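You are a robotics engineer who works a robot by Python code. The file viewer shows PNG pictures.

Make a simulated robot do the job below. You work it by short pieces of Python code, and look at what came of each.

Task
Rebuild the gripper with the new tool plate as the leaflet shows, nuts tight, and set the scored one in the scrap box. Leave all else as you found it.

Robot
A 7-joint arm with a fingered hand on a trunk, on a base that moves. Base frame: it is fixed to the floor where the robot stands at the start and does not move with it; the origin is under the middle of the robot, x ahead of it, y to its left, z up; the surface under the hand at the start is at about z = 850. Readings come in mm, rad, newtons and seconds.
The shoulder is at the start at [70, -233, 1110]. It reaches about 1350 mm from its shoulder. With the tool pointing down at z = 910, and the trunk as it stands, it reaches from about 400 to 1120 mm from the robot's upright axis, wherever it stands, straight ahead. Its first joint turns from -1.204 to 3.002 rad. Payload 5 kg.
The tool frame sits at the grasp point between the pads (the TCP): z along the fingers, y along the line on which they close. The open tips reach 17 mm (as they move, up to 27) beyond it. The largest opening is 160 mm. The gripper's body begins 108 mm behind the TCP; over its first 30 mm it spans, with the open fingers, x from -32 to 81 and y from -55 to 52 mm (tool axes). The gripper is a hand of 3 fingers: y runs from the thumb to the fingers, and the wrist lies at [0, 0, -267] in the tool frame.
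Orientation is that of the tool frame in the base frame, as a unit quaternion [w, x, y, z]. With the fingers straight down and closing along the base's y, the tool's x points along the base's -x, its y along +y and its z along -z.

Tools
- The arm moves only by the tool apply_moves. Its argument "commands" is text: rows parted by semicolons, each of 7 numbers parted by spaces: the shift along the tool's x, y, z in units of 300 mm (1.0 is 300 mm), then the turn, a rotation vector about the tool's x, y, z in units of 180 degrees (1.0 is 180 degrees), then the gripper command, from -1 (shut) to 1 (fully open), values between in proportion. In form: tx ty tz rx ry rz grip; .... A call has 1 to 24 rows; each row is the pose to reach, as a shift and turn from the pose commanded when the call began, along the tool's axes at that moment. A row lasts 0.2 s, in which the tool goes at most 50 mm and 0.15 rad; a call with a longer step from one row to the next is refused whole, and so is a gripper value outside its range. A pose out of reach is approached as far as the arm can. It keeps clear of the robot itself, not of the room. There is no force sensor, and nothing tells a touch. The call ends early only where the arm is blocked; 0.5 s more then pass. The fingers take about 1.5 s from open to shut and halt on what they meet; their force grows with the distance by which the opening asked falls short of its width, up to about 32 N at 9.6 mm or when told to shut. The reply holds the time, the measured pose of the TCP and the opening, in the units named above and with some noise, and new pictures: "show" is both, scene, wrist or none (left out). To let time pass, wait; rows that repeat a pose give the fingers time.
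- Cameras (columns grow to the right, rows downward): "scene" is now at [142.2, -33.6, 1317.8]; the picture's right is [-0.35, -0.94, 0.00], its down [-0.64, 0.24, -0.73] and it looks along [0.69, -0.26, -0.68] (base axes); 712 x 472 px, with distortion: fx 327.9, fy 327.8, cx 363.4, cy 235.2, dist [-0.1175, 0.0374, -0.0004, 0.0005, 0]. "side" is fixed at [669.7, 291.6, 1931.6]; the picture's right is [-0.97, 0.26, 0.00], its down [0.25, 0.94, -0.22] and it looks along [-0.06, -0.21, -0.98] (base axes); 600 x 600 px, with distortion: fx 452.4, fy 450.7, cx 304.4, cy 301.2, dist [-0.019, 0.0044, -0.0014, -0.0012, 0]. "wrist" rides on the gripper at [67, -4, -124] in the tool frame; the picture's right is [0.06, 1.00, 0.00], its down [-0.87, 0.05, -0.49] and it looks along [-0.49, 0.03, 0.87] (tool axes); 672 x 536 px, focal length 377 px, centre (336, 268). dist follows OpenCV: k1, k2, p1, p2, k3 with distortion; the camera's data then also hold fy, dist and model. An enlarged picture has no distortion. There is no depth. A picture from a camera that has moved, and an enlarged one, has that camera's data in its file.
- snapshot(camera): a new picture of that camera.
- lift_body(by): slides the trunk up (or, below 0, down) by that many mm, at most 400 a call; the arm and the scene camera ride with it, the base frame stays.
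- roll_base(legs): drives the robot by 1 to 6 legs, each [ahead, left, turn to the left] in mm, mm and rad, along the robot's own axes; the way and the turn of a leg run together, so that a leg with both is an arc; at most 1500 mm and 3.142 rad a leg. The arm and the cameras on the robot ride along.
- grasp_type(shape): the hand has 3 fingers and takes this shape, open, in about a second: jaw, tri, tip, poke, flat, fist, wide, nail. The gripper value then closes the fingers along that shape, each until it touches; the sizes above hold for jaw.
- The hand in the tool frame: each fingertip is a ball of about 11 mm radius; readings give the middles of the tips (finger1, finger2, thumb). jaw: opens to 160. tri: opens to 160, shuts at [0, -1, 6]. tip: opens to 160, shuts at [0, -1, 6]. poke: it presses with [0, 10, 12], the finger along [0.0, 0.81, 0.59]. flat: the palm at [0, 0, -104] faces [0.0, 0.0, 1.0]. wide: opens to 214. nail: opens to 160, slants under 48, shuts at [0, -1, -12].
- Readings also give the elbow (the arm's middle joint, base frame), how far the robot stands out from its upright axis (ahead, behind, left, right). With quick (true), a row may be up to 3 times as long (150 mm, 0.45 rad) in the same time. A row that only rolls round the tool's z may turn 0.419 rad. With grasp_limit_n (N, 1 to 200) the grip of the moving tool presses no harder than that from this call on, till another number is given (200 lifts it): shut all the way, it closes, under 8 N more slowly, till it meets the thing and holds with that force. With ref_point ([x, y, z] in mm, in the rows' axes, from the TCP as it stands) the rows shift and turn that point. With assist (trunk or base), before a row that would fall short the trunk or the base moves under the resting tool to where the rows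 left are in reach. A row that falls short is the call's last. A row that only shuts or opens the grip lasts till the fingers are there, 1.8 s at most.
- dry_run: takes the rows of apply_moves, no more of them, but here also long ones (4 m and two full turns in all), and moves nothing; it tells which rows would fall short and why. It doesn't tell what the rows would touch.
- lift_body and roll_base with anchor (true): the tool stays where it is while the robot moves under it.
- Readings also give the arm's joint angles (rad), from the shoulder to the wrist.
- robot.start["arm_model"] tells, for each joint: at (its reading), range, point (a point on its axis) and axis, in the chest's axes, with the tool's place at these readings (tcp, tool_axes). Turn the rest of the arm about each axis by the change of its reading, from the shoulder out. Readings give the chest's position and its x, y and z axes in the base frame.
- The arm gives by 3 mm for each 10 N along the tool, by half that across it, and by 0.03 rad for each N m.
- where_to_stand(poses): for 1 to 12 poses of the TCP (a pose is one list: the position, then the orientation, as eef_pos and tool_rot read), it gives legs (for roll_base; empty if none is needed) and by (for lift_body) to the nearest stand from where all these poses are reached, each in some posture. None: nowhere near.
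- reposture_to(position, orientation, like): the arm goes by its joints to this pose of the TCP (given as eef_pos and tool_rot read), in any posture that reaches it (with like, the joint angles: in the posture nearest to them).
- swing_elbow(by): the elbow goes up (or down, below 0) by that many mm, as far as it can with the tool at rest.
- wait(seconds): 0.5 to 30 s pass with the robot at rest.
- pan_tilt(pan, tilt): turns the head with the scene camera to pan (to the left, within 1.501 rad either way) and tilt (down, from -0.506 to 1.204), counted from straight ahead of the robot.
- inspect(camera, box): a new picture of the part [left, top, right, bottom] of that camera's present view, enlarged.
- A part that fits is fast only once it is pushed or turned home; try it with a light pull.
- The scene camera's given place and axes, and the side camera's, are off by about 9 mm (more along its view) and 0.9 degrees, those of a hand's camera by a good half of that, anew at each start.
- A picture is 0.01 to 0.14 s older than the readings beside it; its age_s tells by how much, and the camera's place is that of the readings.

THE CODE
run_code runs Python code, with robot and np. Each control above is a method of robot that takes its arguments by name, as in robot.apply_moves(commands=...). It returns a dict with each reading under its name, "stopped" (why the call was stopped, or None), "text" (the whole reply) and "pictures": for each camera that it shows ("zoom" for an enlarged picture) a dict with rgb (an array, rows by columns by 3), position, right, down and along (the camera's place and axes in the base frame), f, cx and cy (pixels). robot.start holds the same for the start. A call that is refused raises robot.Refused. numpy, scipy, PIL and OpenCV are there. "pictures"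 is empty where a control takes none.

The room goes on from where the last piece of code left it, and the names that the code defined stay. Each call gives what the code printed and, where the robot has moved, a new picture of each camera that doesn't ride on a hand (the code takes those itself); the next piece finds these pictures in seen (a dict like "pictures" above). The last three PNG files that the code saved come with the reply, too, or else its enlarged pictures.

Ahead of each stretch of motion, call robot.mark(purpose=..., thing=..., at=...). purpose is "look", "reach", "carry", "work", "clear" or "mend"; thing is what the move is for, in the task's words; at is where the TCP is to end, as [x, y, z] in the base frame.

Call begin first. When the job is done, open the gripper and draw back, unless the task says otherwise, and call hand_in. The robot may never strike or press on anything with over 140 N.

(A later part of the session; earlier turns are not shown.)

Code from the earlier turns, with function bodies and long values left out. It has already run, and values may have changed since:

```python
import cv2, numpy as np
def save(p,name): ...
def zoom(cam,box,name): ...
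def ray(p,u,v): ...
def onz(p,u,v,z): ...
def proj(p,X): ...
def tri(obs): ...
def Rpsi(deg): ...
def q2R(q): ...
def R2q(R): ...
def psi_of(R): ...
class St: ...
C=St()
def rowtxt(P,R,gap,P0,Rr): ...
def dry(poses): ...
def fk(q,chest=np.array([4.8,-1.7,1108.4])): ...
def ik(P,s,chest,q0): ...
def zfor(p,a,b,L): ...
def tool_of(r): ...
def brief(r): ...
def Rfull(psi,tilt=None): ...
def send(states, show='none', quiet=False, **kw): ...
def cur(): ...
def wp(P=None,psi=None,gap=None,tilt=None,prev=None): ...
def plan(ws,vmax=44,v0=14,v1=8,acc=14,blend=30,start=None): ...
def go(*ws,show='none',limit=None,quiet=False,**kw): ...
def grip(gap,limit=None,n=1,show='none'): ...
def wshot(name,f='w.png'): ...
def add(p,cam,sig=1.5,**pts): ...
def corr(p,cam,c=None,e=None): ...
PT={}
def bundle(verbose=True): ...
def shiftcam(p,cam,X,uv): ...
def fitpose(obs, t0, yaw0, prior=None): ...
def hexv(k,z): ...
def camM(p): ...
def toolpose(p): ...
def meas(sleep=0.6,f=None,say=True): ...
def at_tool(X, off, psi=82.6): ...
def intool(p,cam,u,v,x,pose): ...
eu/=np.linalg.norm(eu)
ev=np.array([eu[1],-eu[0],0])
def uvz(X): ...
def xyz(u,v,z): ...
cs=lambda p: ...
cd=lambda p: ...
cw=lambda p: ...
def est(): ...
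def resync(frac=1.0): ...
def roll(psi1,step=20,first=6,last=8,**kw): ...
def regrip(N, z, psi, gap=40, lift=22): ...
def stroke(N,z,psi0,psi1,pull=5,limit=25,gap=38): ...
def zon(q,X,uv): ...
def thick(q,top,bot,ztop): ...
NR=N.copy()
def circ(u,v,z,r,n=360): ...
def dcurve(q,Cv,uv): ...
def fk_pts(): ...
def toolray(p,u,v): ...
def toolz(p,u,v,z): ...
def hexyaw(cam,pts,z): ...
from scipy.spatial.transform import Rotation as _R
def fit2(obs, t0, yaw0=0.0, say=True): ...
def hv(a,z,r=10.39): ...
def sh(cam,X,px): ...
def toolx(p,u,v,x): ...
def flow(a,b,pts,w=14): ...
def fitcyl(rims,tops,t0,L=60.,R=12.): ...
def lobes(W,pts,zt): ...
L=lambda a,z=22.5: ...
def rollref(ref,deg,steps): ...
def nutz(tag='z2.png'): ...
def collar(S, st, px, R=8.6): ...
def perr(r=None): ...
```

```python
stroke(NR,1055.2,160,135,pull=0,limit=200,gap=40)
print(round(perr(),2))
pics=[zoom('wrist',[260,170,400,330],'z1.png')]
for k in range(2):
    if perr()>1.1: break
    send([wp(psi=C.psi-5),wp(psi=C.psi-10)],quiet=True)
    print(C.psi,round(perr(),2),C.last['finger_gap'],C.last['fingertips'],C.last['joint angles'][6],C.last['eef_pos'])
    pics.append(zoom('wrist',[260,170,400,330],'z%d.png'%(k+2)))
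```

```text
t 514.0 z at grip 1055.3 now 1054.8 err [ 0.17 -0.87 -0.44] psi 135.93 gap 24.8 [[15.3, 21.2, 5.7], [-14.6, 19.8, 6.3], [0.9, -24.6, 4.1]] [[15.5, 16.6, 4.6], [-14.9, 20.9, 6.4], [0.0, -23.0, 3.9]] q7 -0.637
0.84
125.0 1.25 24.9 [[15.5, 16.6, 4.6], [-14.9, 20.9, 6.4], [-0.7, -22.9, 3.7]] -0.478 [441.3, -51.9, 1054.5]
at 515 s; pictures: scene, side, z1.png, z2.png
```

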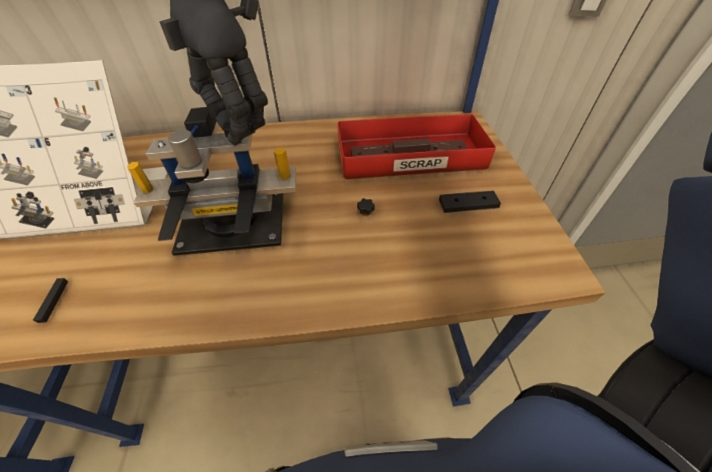

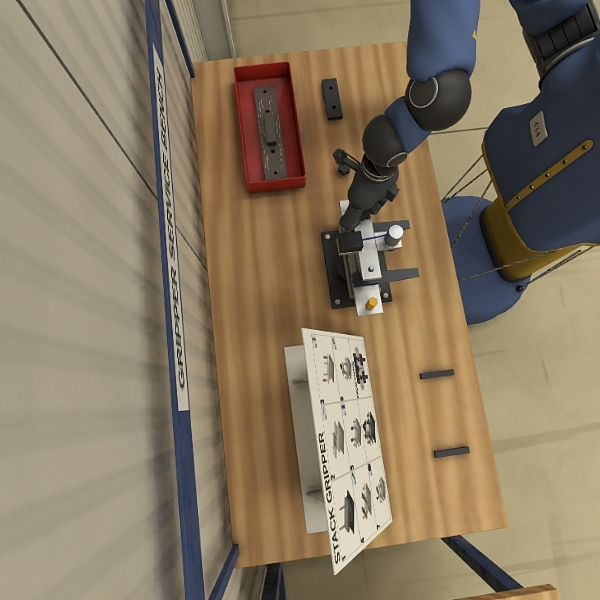

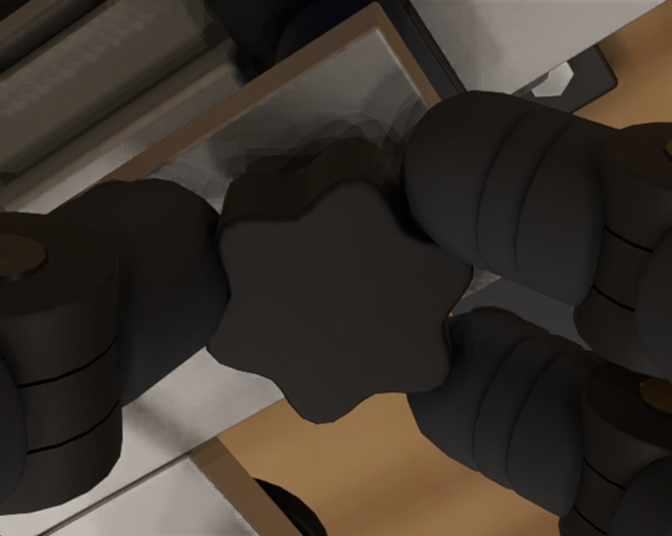

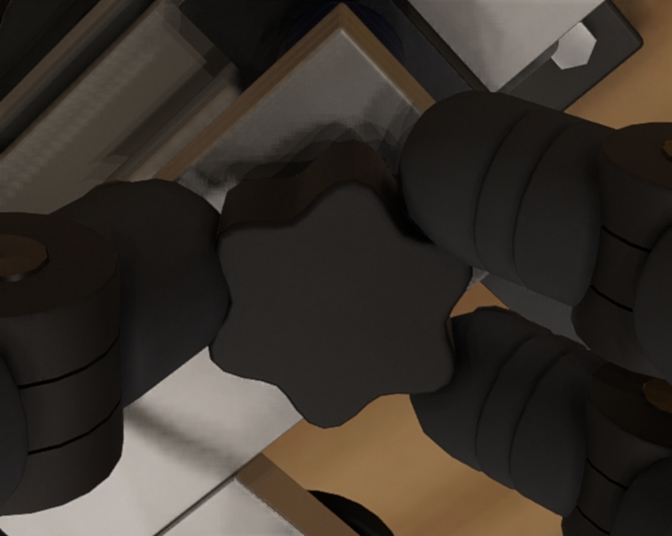

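```python
pics=[]
for k in range(2):
    send([wp(psi=C.psi-4),wp(psi=C.psi-8)],quiet=True)
    print(C.psi,round(perr(),2),C.last['finger_gap'],C.last['fingertips'],C.last['joint angles'][6],C.last['eef_pos'])
    pics.append(zoom('wrist',[260,170,400,330],'z%d.png'%(k+1)))
    if perr()>2.2: break
```

```text
117.0 1.31 24.6 [[15.5, 16.6, 4.6], [-14.9, 20.9, 6.4], [0.3, -23.6, 3.3]] -0.346 [442.3, -53.7, 1054.7]
109.0 1.68 24.4 [[14.4, 15.6, 5.2], [-15.1, 22.5, 5.9], [0.3, -23.6, 3.3]] -0.216 [442.5, -54.7, 1055.4]
at 516 s; pictures: scene, side, z1.png, z2.png
```

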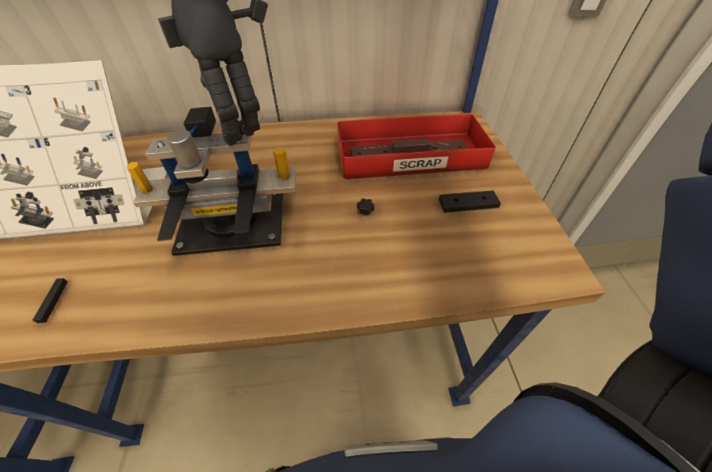

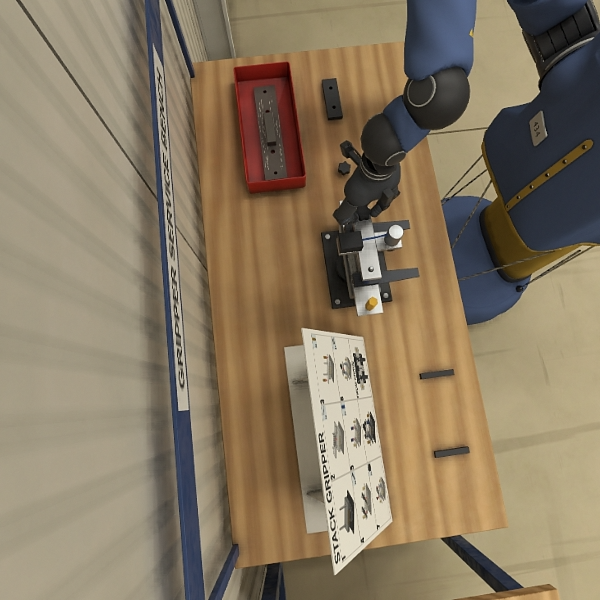

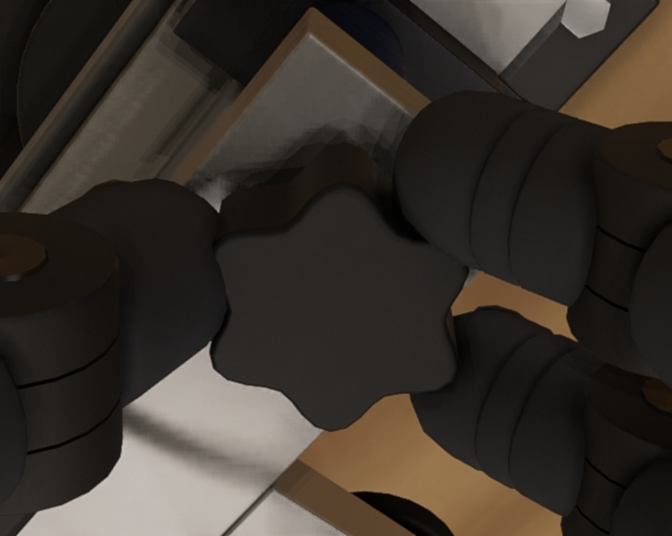

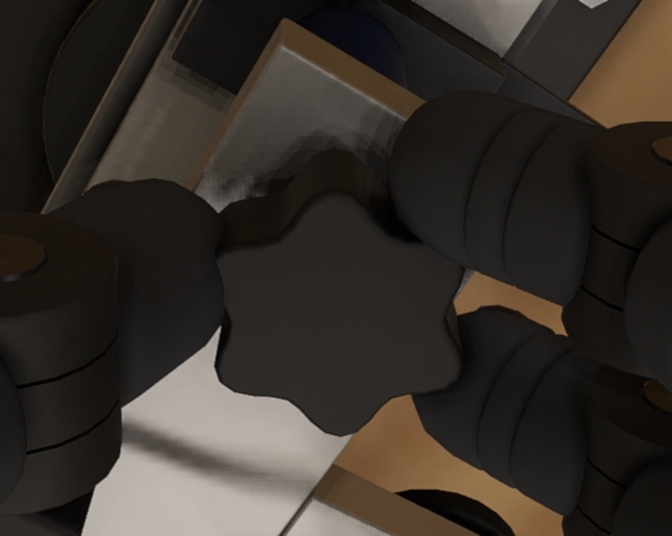

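```python
send([wp(psi=C.psi-3.5),wp(psi=C.psi-7)],quiet=True)
print(C.psi,round(perr(),2),C.last['finger_gap'],C.last['fingertips'],C.last['joint angles'][6],C.last['eef_pos'])
pics.append(zoom('wrist',[260,170,400,330],'z1.png'))
D6=zoom('side',[325,190,455,320],'z2.png')
```

```text
102.0 1.23 23.9 [[14.4, 15.6, 5.2], [-15.1, 22.5, 5.9], [0.3, -23.6, 3.3]] -0.096 [442.5, -55.2, 1055.4]
at 517 s; pictures: scene, side, z1.png, z2.png
```

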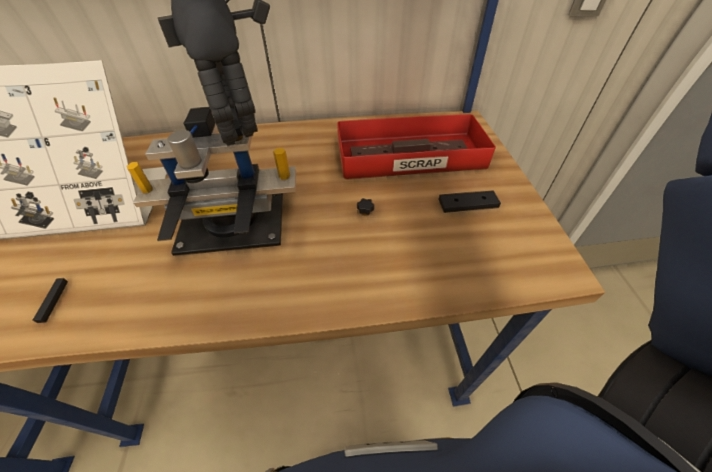

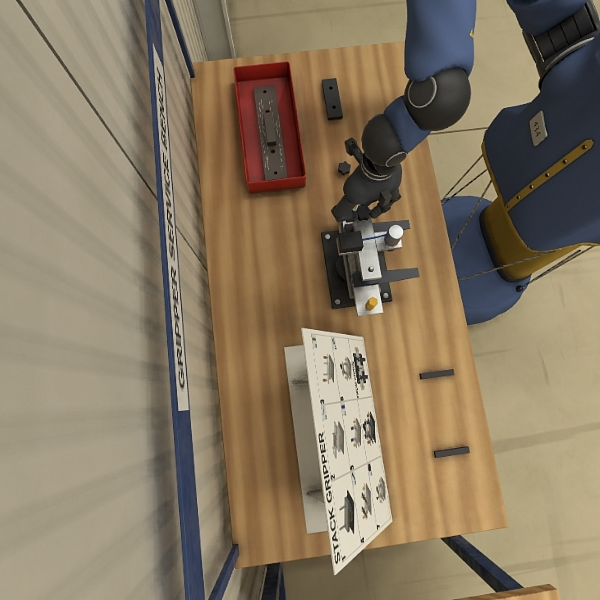

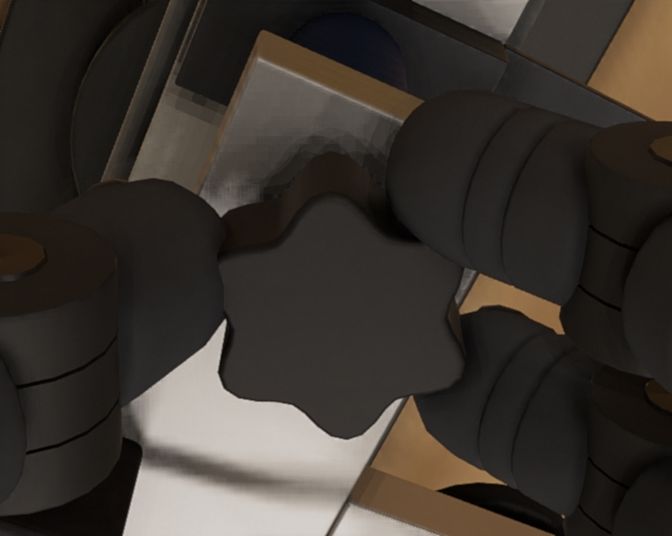

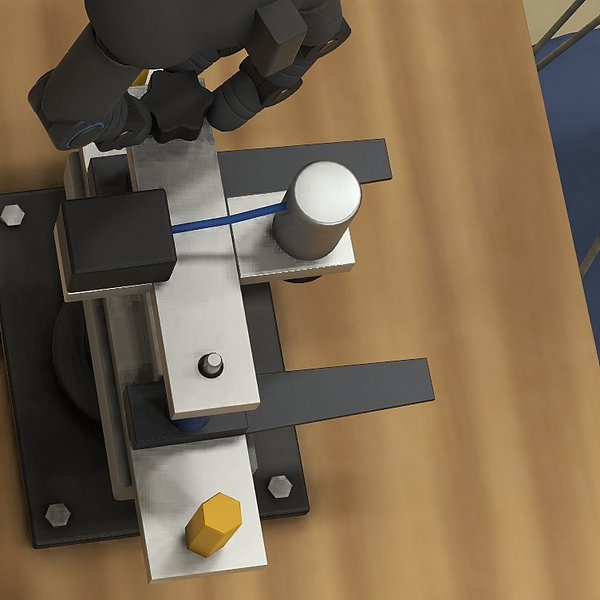

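```python
pics=[]
for k in range(3):
    send([wp(psi=C.psi-4),wp(psi=C.psi-8.5),wp(psi=C.psi-12)],quiet=True)
    print(C.psi,round(perr(),2),C.last['finger_gap'],C.last['fingertips'],C.last['joint angles'][6],C.last['eef_pos'])
    pics.append(zoom('wrist',[260,170,400,330],'z%d.png'%(k+1)))
    if perr()>2.3: break
```

```text
90.0 1.46 24.6 [[15.1, 14.7, 4.5], [-15.1, 22.5, 5.9], [0.3, -23.6, 3.3]] 0.105 [442.4, -54.9, 1055.8]
78.0 0.55 24.3 [[14.3, 11.9, 2.6], [-14.7, 22.8, 5.6], [0.3, -23.6, 3.3]] 0.323 [440.3, -57.5, 1053.6]
66.0 0.59 23.4 [[15.7, 7.9, 2.3], [-14.7, 22.8, 5.6], [0.1, -22.2, 2.4]] 0.529 [438.4, -59.8, 1053.1]
at 520 s; pictures: scene, side, z1.png, z2.png, z3.png
```

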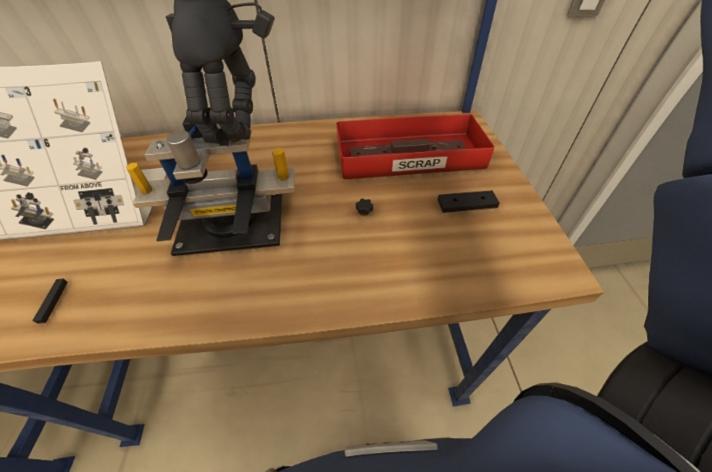

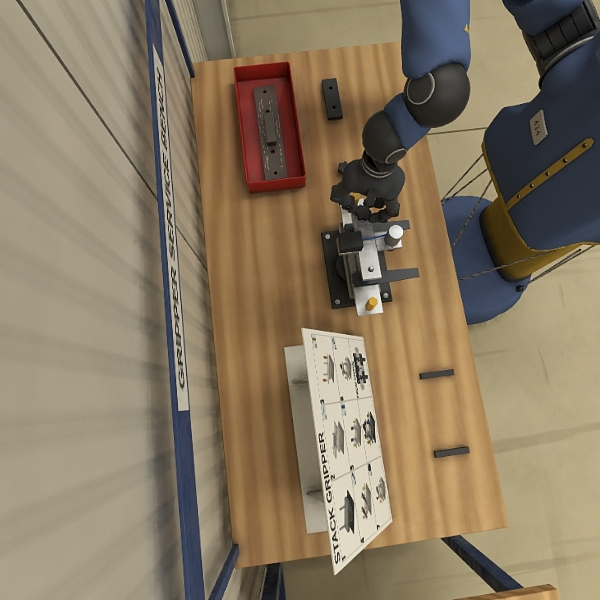

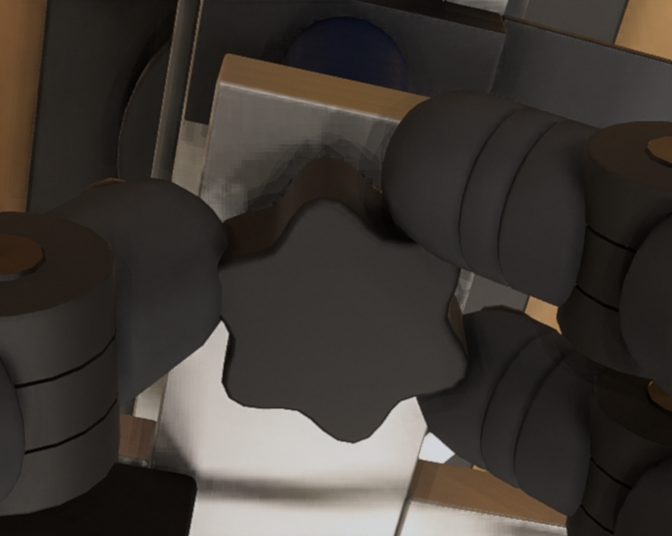

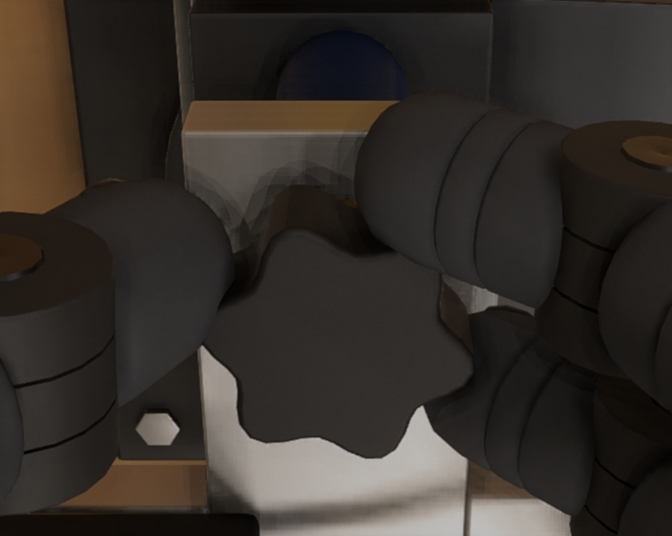

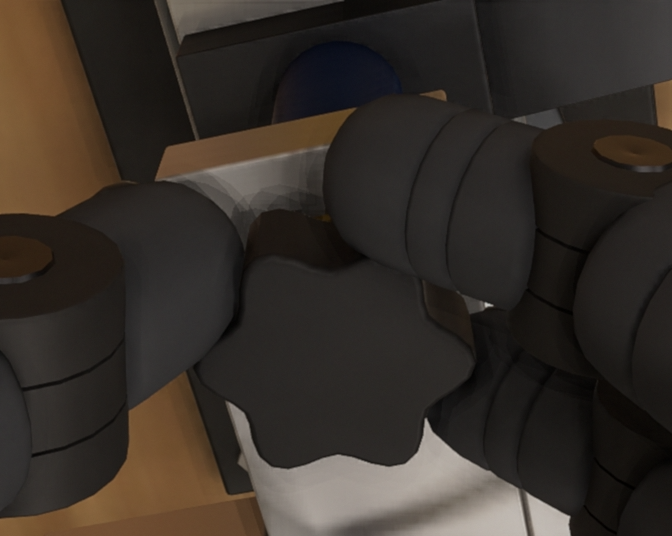

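```python
stroke(NR,1054.4,126,100,pull=0,limit=200,gap=42)
print(round(perr(),2))
pics=[zoom('wrist',[260,170,400,330],'z1.png')]
D7=zoom('side',[345,193,385,233],'z2.png')
```

```text
t 525.7 z at grip 1052.6 now 1052.4 err [-1.46 -2.3  -2.05] psi 101.34 gap 22.4 [[14.6, 18.4, 6.1], [-14.9, 17.5, 6.4], [0.2, -25.1, 4.3]] [[14.7, 13.6, 5.7], [-15.8, 20.2, 6.8], [-0.4, -25.2, 4.1]] q7 -0.056
1.28
at 526 s; pictures: scene, side, z1.png, z2.png
```

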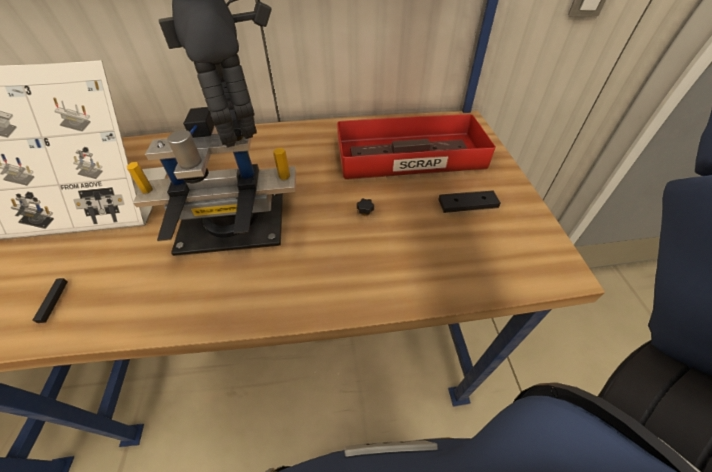

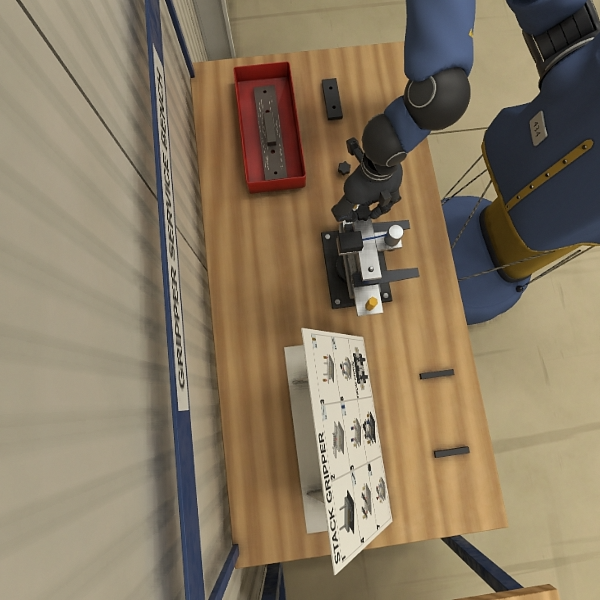

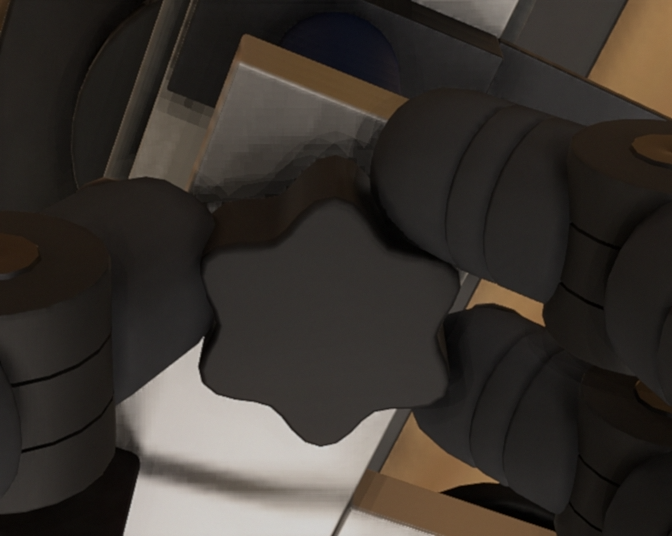

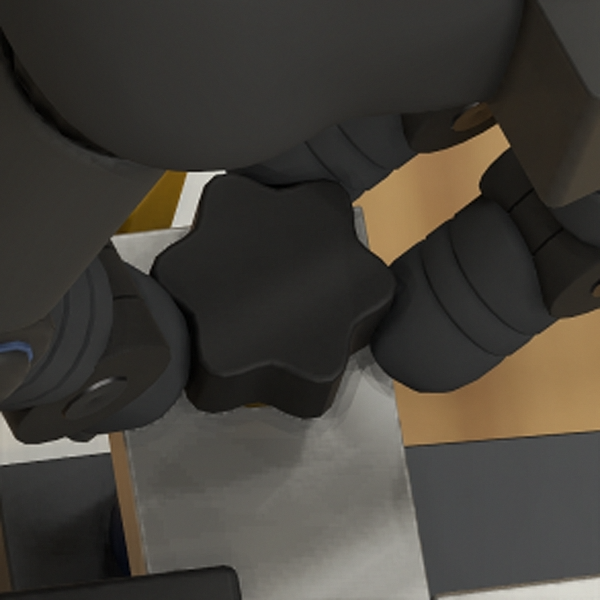

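```python
print(hexyaw(cd(D7),[(153,269),(217,176),(340,183),(395,284),(326,381),(203,372)],1052.7))
send([wp(psi=C.psi-3.5),wp(psi=C.psi-7)],quiet=True)
print(C.psi,round(perr(),2),C.last['finger_gap'],C.last['fingertips'],C.last['joint angles'][6],C.last['eef_pos'])
pics=[zoom('wrist',[260,170,400,330],'z1.png')]
D8=zoom('side',[345,193,385,233],'z2.png')
```

```text
(array([-60.24,  -0.26]), np.float64(-17.983376598838767), np.float64(17.120278370029084))
93.0 1.62 22.4 [[15.1, 13.2, 5.4], [-15.8, 20.2, 6.8], [-0.4, -25.2, 4.1]] 0.056 [441.2, -54.0, 1053.1]
at 526 s; pictures: scene, side, z1.png, z2.png
```

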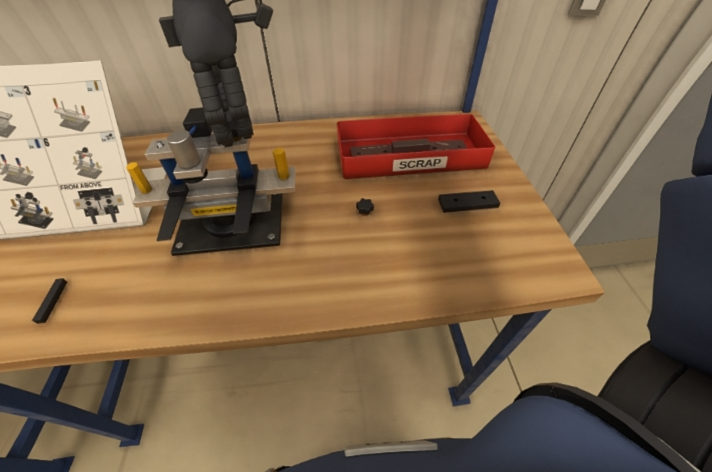

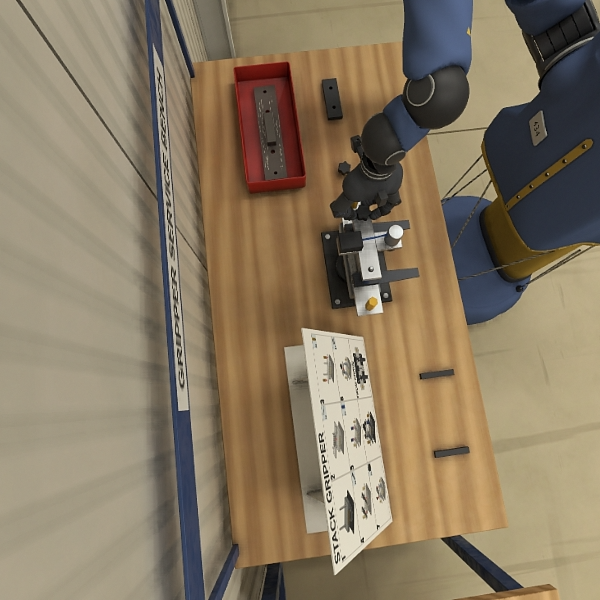

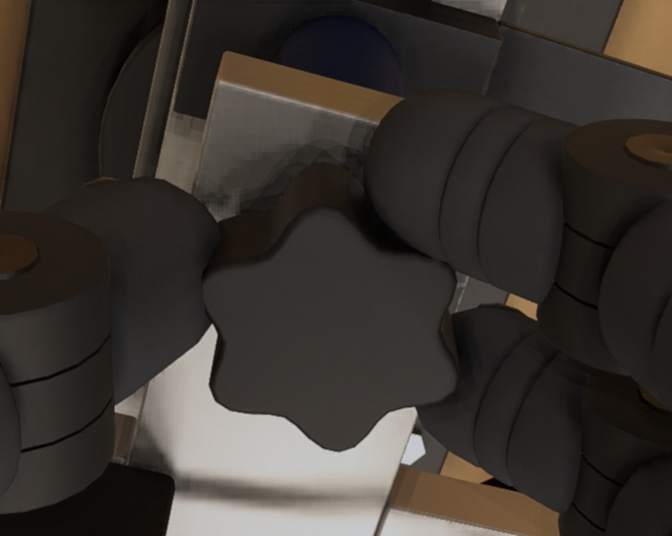

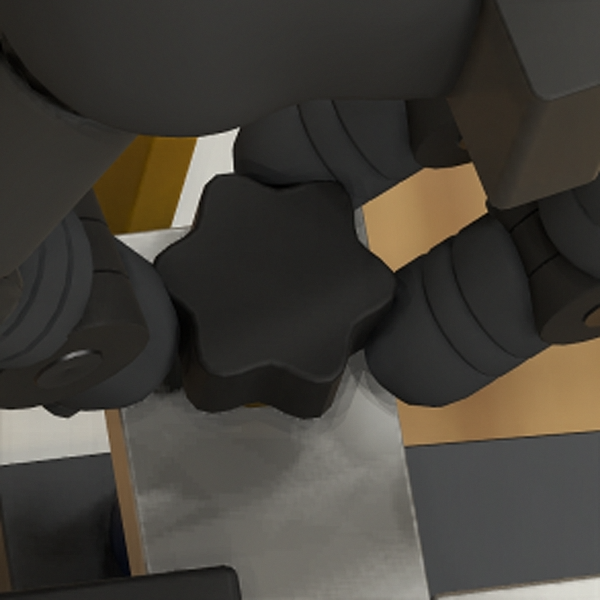

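```python
robot.mark(purpose="clear",thing="star nut",at=list(C.P+[0,0,35]))
send([wp(psi=C.psi+4),wp(psi=C.psi+7)],quiet=True)
grip(42)
P0=C.P.copy(); G=at_tool(PT['n2'],[0,3.2,0],157.3)
robot.mark(purpose="reach",thing="second star nut",at=[G[0],G[1],872.6])
go(dict(P=P0+[0,0,38],psi=100,gap=44),dict(P=xyz(-200,-8,1080),psi=128,gap=48),dict(P=np.r_[G[:2],990],psi=157.3,gap=48),dict(P=np.r_[G[:2],872.6],psi=157.3,gap=48),v0=8,v1=4,acc=8,vmax=32,blend=14)
grip(0,25)
r=meas(0.2)
W1=zoom('wrist',[260,190,400,330],'z1.png')
S1=zoom('scene',[120,100,320,260],'z2.png')
D9=zoom('side',[345,193,385,233],'z3.png')
```

```text
t 529.2 P [ 439.9  -50.2 1054.1] err [-1.22  1.18 -0.3 ] psi 100.07 tilt [0.16 0.01] gap 43.5 tips [[14.6, 31.6, 5.3], [-15.2, 31.8, 7.0], [0.2, -33.0, 4.7]] q [2.443, 0.26, -1.983, 1.967, -1.079, 0.709, -0.035] stopped None
t 533.2 P [ 408.7 -252.1  873.4] err [ 0.92 -1.4   0.8 ] psi 157.40 tilt [0.13 0.09] gap 46.7 tips [[15.0, 33.5, 7.2], [-14.6, 33.6, 7.5], [-0.7, -36.5, 5.2]] q [2.293, 0.585, -2.182, 2.285, -1.065, 0.335, -1.143] stopped None
t 534.5 P [ 408.9 -252.1  873.7] err [ 1.12 -1.4   1.1 ] psi 157.40 tilt [0.13 0.09] gap 23.7 tips [[15.3, 20.7, 6.0], [-15.7, 22.4, 6.9], [0.0, -25.5, 5.3]] q [2.293, 0.585, -2.182, 2.285, -1.065, 0.335, -1.143] stopped None
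meas [ 406.8  -253.04  873.32] err [-0.98 -2.34  0.72] psi 157.42 tilt [-0.08  0.23]
at 535 s; pictures: scene, side, z1.png, z2.png, z3.png
```

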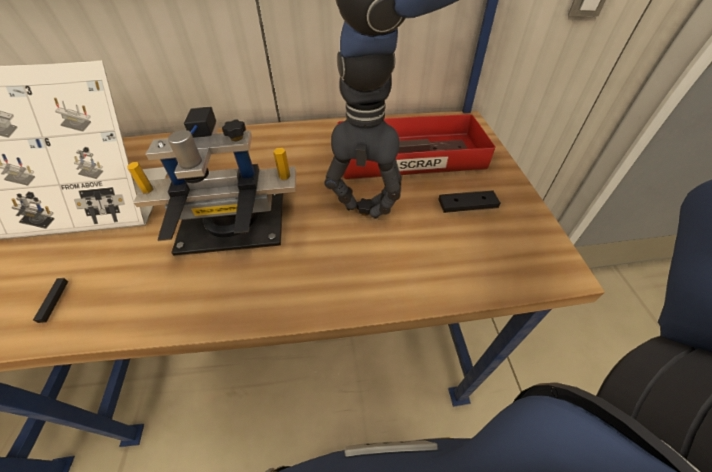

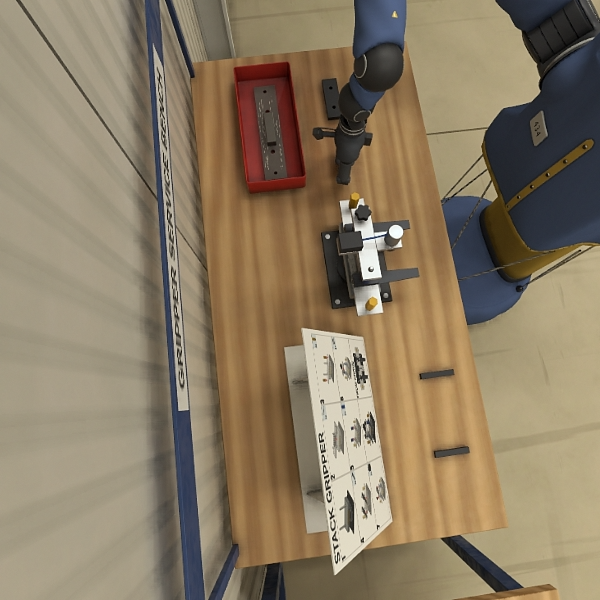

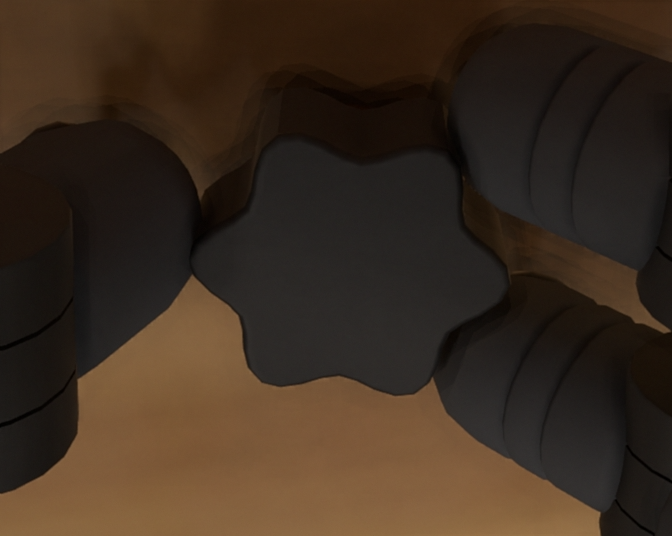

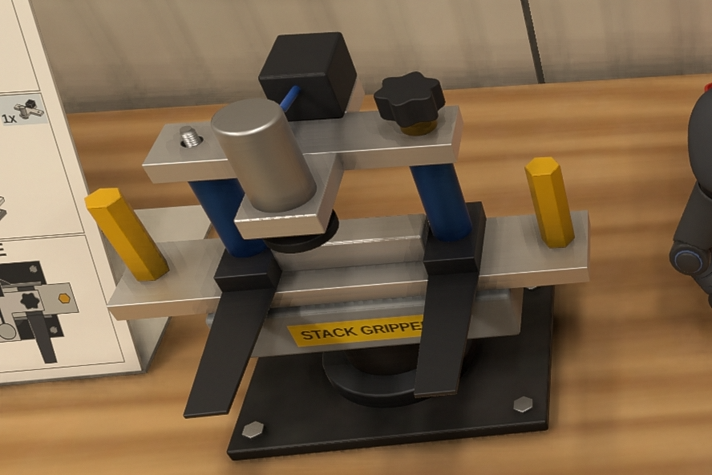

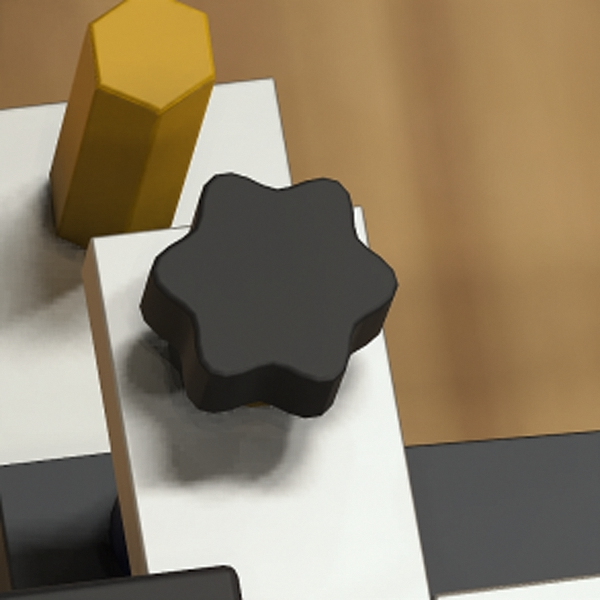

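```python
c,a=lobes(W1,[(191,259),(279,135),(446,149),(510,283),(418,395),(264,383)],873.5-870.8)
robot.mark(purpose="carry",thing="second star nut",at=list(PT['studL']+[0,0,21]))
Gs=at_tool(PT['studL'],[c[0],c[1],0],262.0); print(uvz(Gs))
P0=C.P.copy()
go(dict(P=P0+[0,0,120],psi=162),dict(P=xyz(-170,-5,1118),psi=195),dict(P=np.r_[Gs[:2],1120],psi=255),dict(P=np.r_[Gs[:2],1069],psi=262),v0=6,v1=4,acc=8,vmax=32,blend=14)
r=meas(0.5)
W1=zoom('wrist',[260,170,400,330],'z1.png')
S1=zoom('scene',[128,105,188,165],'z2.png')
D1=zoom('side',[350,243,395,288],'z3.png')
print(proj(cd(D1),PT['studL']),proj(cs(S1),PT['studL']),proj(cw(W1),PT['studL']))
```

```text
centre [-1.11  1.95  2.7 ] lobe off 0.8 r [17.1 17.4 17.2 17.1 17.5 17.3]
[  61.11   -1.91 1038.08]
t 540.5 P [ 453.1   69.2 1068.8] err [-1.43  0.71 -0.2 ] psi -98.03 tilt [-0.08  0.09] gap 22.1 tips [[15.3, 20.7, 6.0], [-15.7, 22.4, 6.9], [-0.7, -23.9, 5.0]] q [2.513, 0.023, -2.061, 1.785, -0.897, 0.826, -2.759] stopped None
meas [ 454.22   68.48 1067.92] err [-0.31 -0.01 -1.08] psi -98.04 tilt [-0.19  0.  ]
[284.23 332.91] [386.68 283.23] [352.98 210.05]
at 541 s; pictures: scene, side, z1.png, z2.png, z3.png
```

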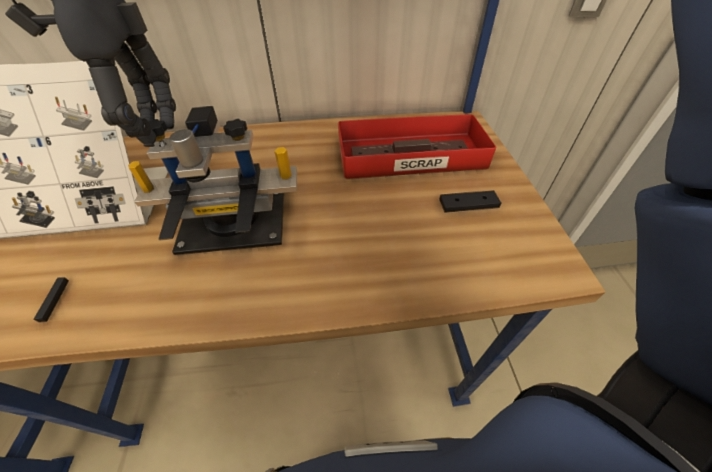

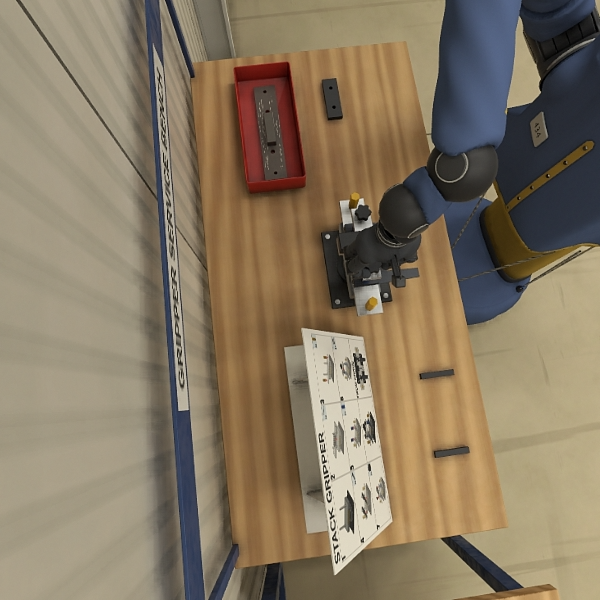

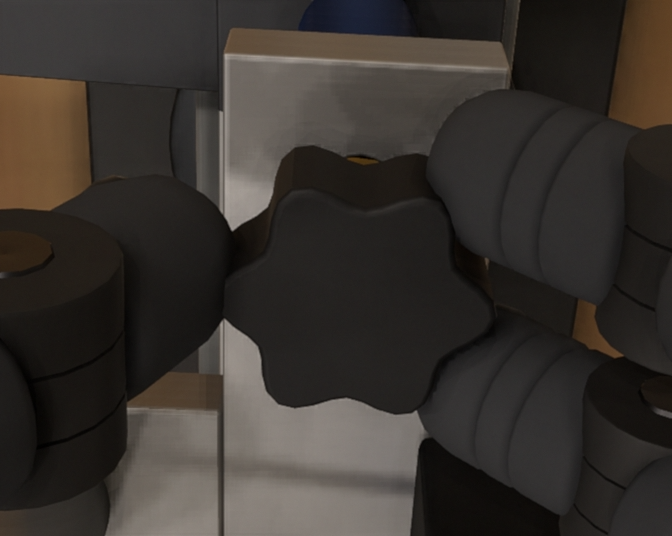

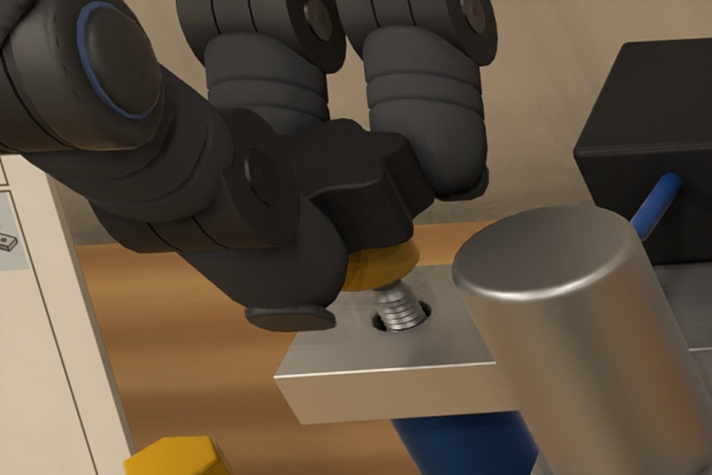

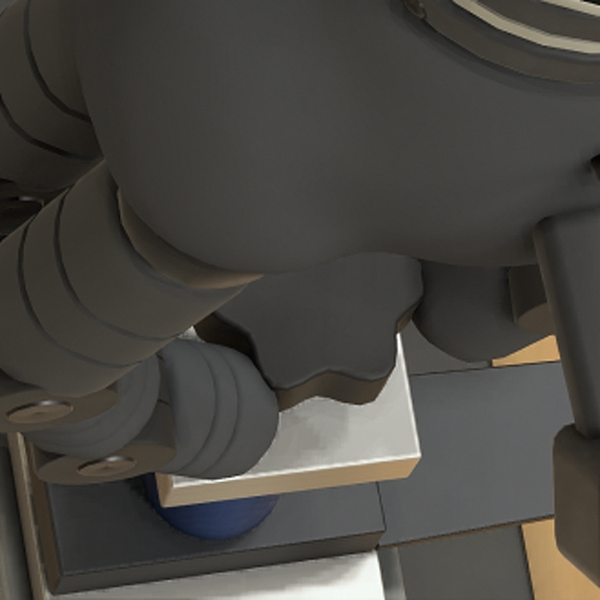

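```python
st=PT['studL']
cD=sh(cd(D1),st,proj(cd(D1),xyz(60.05,-0.3,1038.1))); cS=cs(S1)
b1=onz(cD,420,457,1030); b2=onz(cD,173,480,1030); print('side corners',uvz(b1),uvz(b2),'scene',uvz(onz(cS,275,377,1030)))
print('wrist corners',uvz(onz(cw(W1),225,55,1030)),uvz(onz(cw(W1),509,70,1030)))
cW=sh(cw(W1),(b1+b2)/2,(367,62.5))
obs=[(cW,L(a),p) for a,p in [(270,(223,300)),(330,(297,190)),(30,(437,199)),(90,(495,314)),(150,(408,413)),(210,(281,405))]]+[(cD,L(a),p) for a,p in [(330,(386,378)),(30,(279,390)),(270,(422,283))]]
x,F=fit2(obs,[60,0,1044])
print([uvz(onz(cS,a,b,x[2])).round(1) for a,b in [(420,257),(408,274),(380,287),(350,291)]], proj(cS,st-[0,0,8]))
```

```text
side corners [  80.34  -19.1  1030.  ] [  79.07   19.88 1030.  ] scene [  80.03  -19.42 1030.  ]
wrist corners [  78.8   -18.69 1030.  ] [  78.73   20.77 1030.  ]
pos [  60.88    0.73 1042.85] lean u,v [ 0.27 -1.77] yaw 1.1 rms mm 0.59 max 1.03
[array([  51.5,    1.2, 1042.8]), array([  52.2,   -5.1, 1042.8]), array([  56.4,   -9.5, 1042.8]), array([  62. ,  -10.3, 1042.8])] [405.01 316.86]
at 541 s; pictures: none, as the robot has not moved
```

```python
P=C.P-0.8*eu-0.3*ev
go(dict(P=P+[0,0,-2.5],psi=262),dict(P=P+[0,0,-10.2],psi=262),v0=3,v1=2,vmax=3,acc=2,blend=2)
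r=meas(0.4)
W2=zoom('wrist',[260,170,400,330],'z1.png')
print(flow(W1,W2,[(297,190),(437,199),(281,405),(408,413)],22))
def nutL(tag='z2.png'): return zoom('scene',[138,120,183,165],tag)
S1=nutL()
```

```text
t 541.8 P [ 453.2   67.7 1061.8] err [-0.94 -0.04  3.  ] psi -98.03 tilt [-0.16  0.01] gap 22.7 tips [[15.8, 20.1, 5.8], [-14.6, 20.4, 5.5], [0.1, -23.2, 4.4]] q [2.506, 0.024, -2.061, 1.794, -0.894, 0.81, -2.752] stopped None
meas [ 453.32   67.88 1060.16] err [-0.81  0.14  1.36] psi -97.98 tilt [-0.14 -0.06]
[(0, 1, 0.94), (-1, 2, 0.99), (-1, 3, 1.0), (-1, 4, 0.98)]
at 542 s; pictures: scene, side, z1.png, z2.png
```

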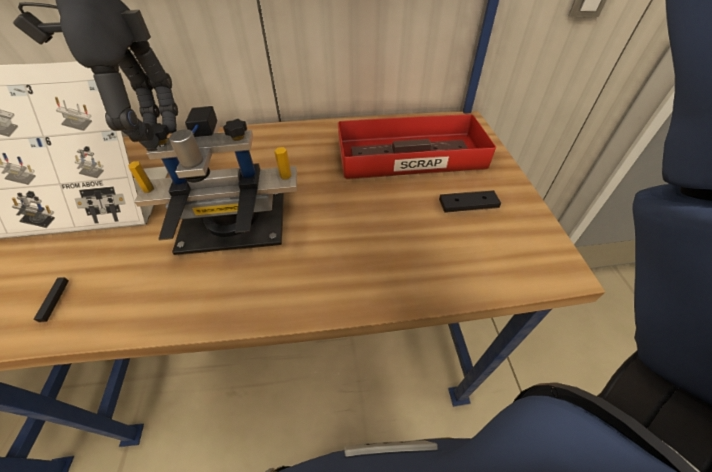

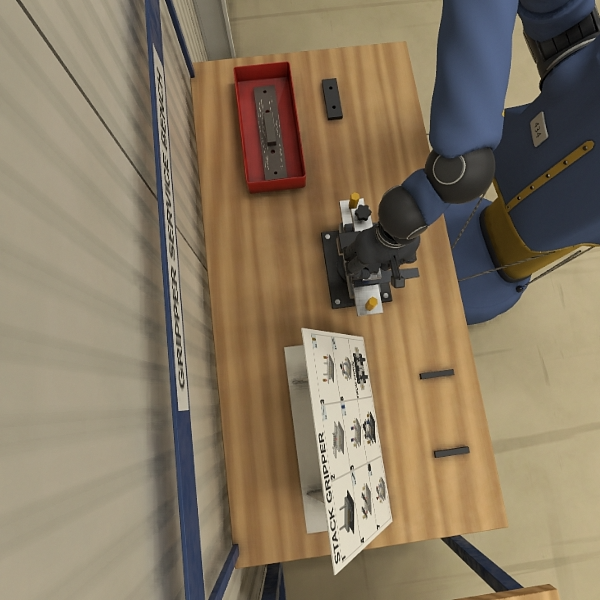

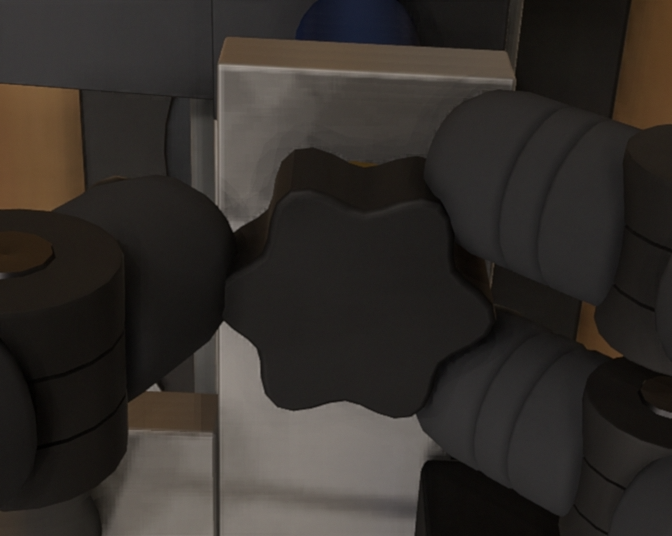

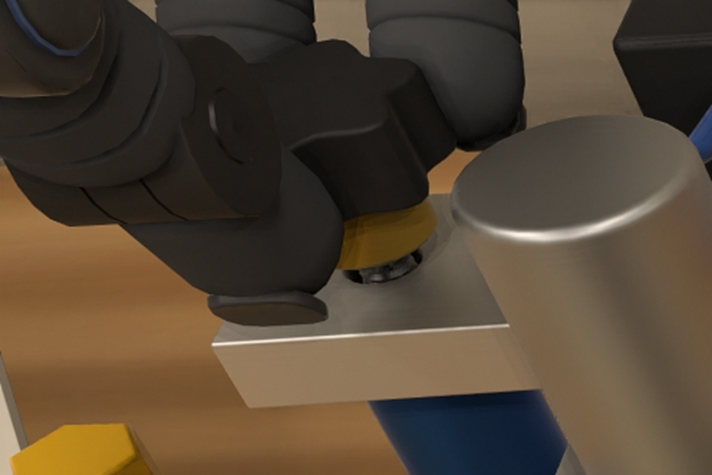

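```python
robot.mark(purpose="work",thing="second star nut",at=list(PT['studL']+[0,0,19]))
print(collar(S1,PT['studL'],269))
ref=[-1.3,1.9,0]
r,Pn,psn,Rn=rollref(ref,300,[5,8,10,12,14,16,18,18,18,18,18,18,18,18,18,18,18,16,12,8])
C.P=Pn; C.psi=psn; C.R=Rn; C.last=r
print(r['text'][:300],r['stopped'],Pn,Pn+Rn@np.array(ref))
r=meas(0.4)
W2=zoom('wrist',[260,170,400,330],'z1.png')
print(flow(W1,W2,[(297,190),(437,199),(281,405),(408,413)],22))
S1=nutL()
```

```text
1034.881109633305
time: 546.3
eef_pos: [452.0, 66.9, 1058.5]
tool_rot: [0.003, 0.326, 0.945, 0.002]
finger_gap: 22.6
shape: jaw
fingertips: [[14.6, 20.2, 4.4], [-14.9, 21.2, 6.8], [-0.3, -23.9, 5.1]]
joint angles: [2.316, 0.089, -1.822, 1.768, -1.237, 0.682, 2.365]
elbow: [323.8, -352.7, 1483.5]
joints allow a turn a None [ 453.64   65.49 1058.8 ] [ 455.84   66.18 1058.8 ]
meas [ 453.29   65.21 1058.51] err [-0.35 -0.28 -0.29] psi -38.06 tilt [ 0.04 -0.45]
[(-5, 2, 0.75), (-6, 0, 0.89), (0, 4, 0.98), (-1, 2, 0.98)]
at 546 s; pictures: scene, side, z1.png, z2.png
```

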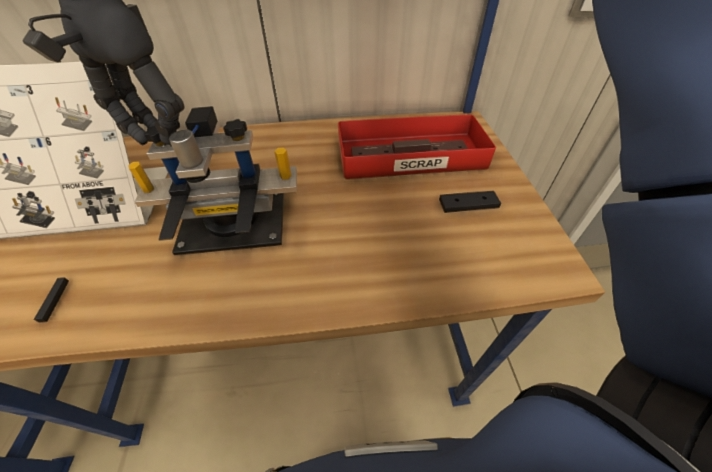

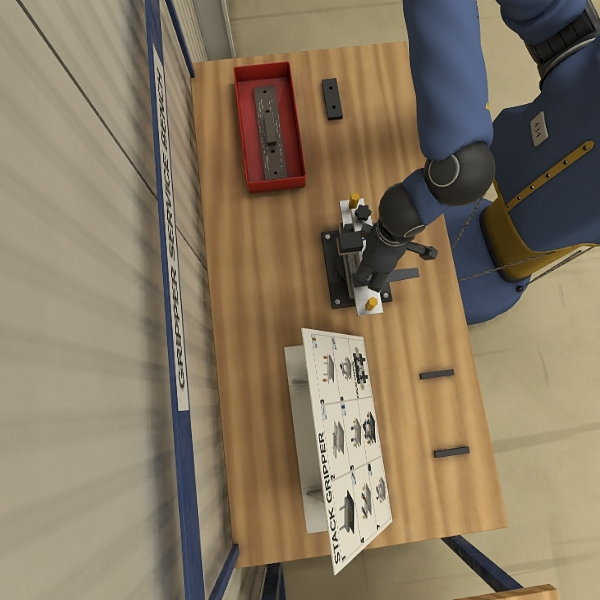

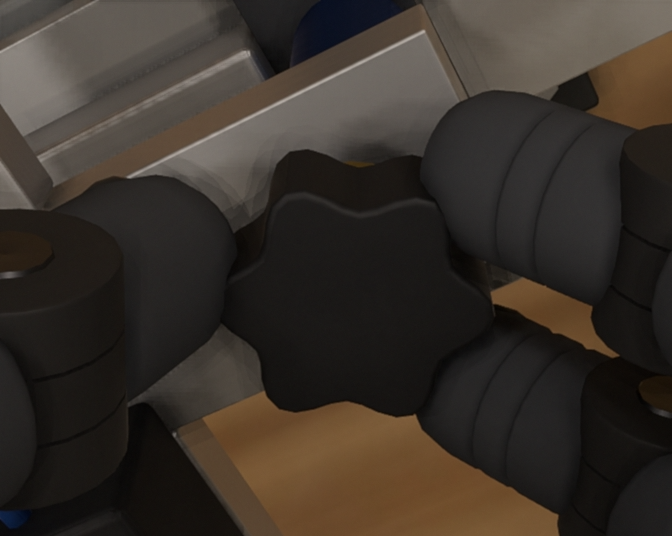

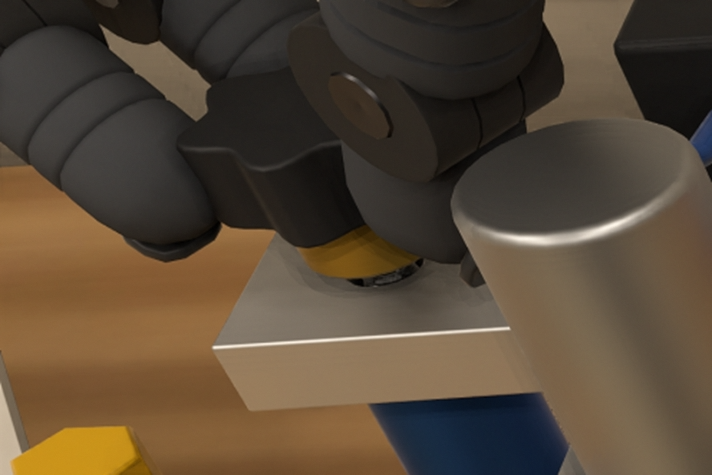

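```python
print(collar(S1,PT['studL'],279))
NL=np.array([455.3,66.8,1052.7])
stroke(NL,1058.8,262,-44,pull=-0.2,limit=25,gap=40)
Wa=zoom('wrist',[260,170,400,330],'z3.png')
stroke(NL,1058.7,264,-46,pull=-0.2,limit=25,gap=40)
W2=zoom('wrist',[260,170,400,330],'z1.png')
S1=nutL()
```

```text
1034.0086464051826
t 556.5 z at grip 1057.2 now 1057.9 err [-1.22 -0.98 -0.73] psi -43.82 gap 20.5 [[15.0, 21.0, 6.1], [-14.6, 21.3, 5.5], [-0.3, -23.9, 5.1]] [[15.0, 19.2, 5.9], [-15.1, 19.7, 5.3], [-0.3, -23.9, 5.1]] q7 2.443
t 566.9 z at grip 1059.0 now 1056.8 err [ 0.89 -1.81 -1.68] psi -46.18 gap 22.7 [[14.8, 20.8, 6.3], [-14.7, 18.9, 5.3], [0.2, -24.5, 3.8]] [[15.2, 19.4, 6.4], [-15.1, 18.5, 6.0], [0.2, -24.2, 5.6]] q7 2.492
at 567 s; pictures: scene, side, z3.png, z1.png, z2.png
```

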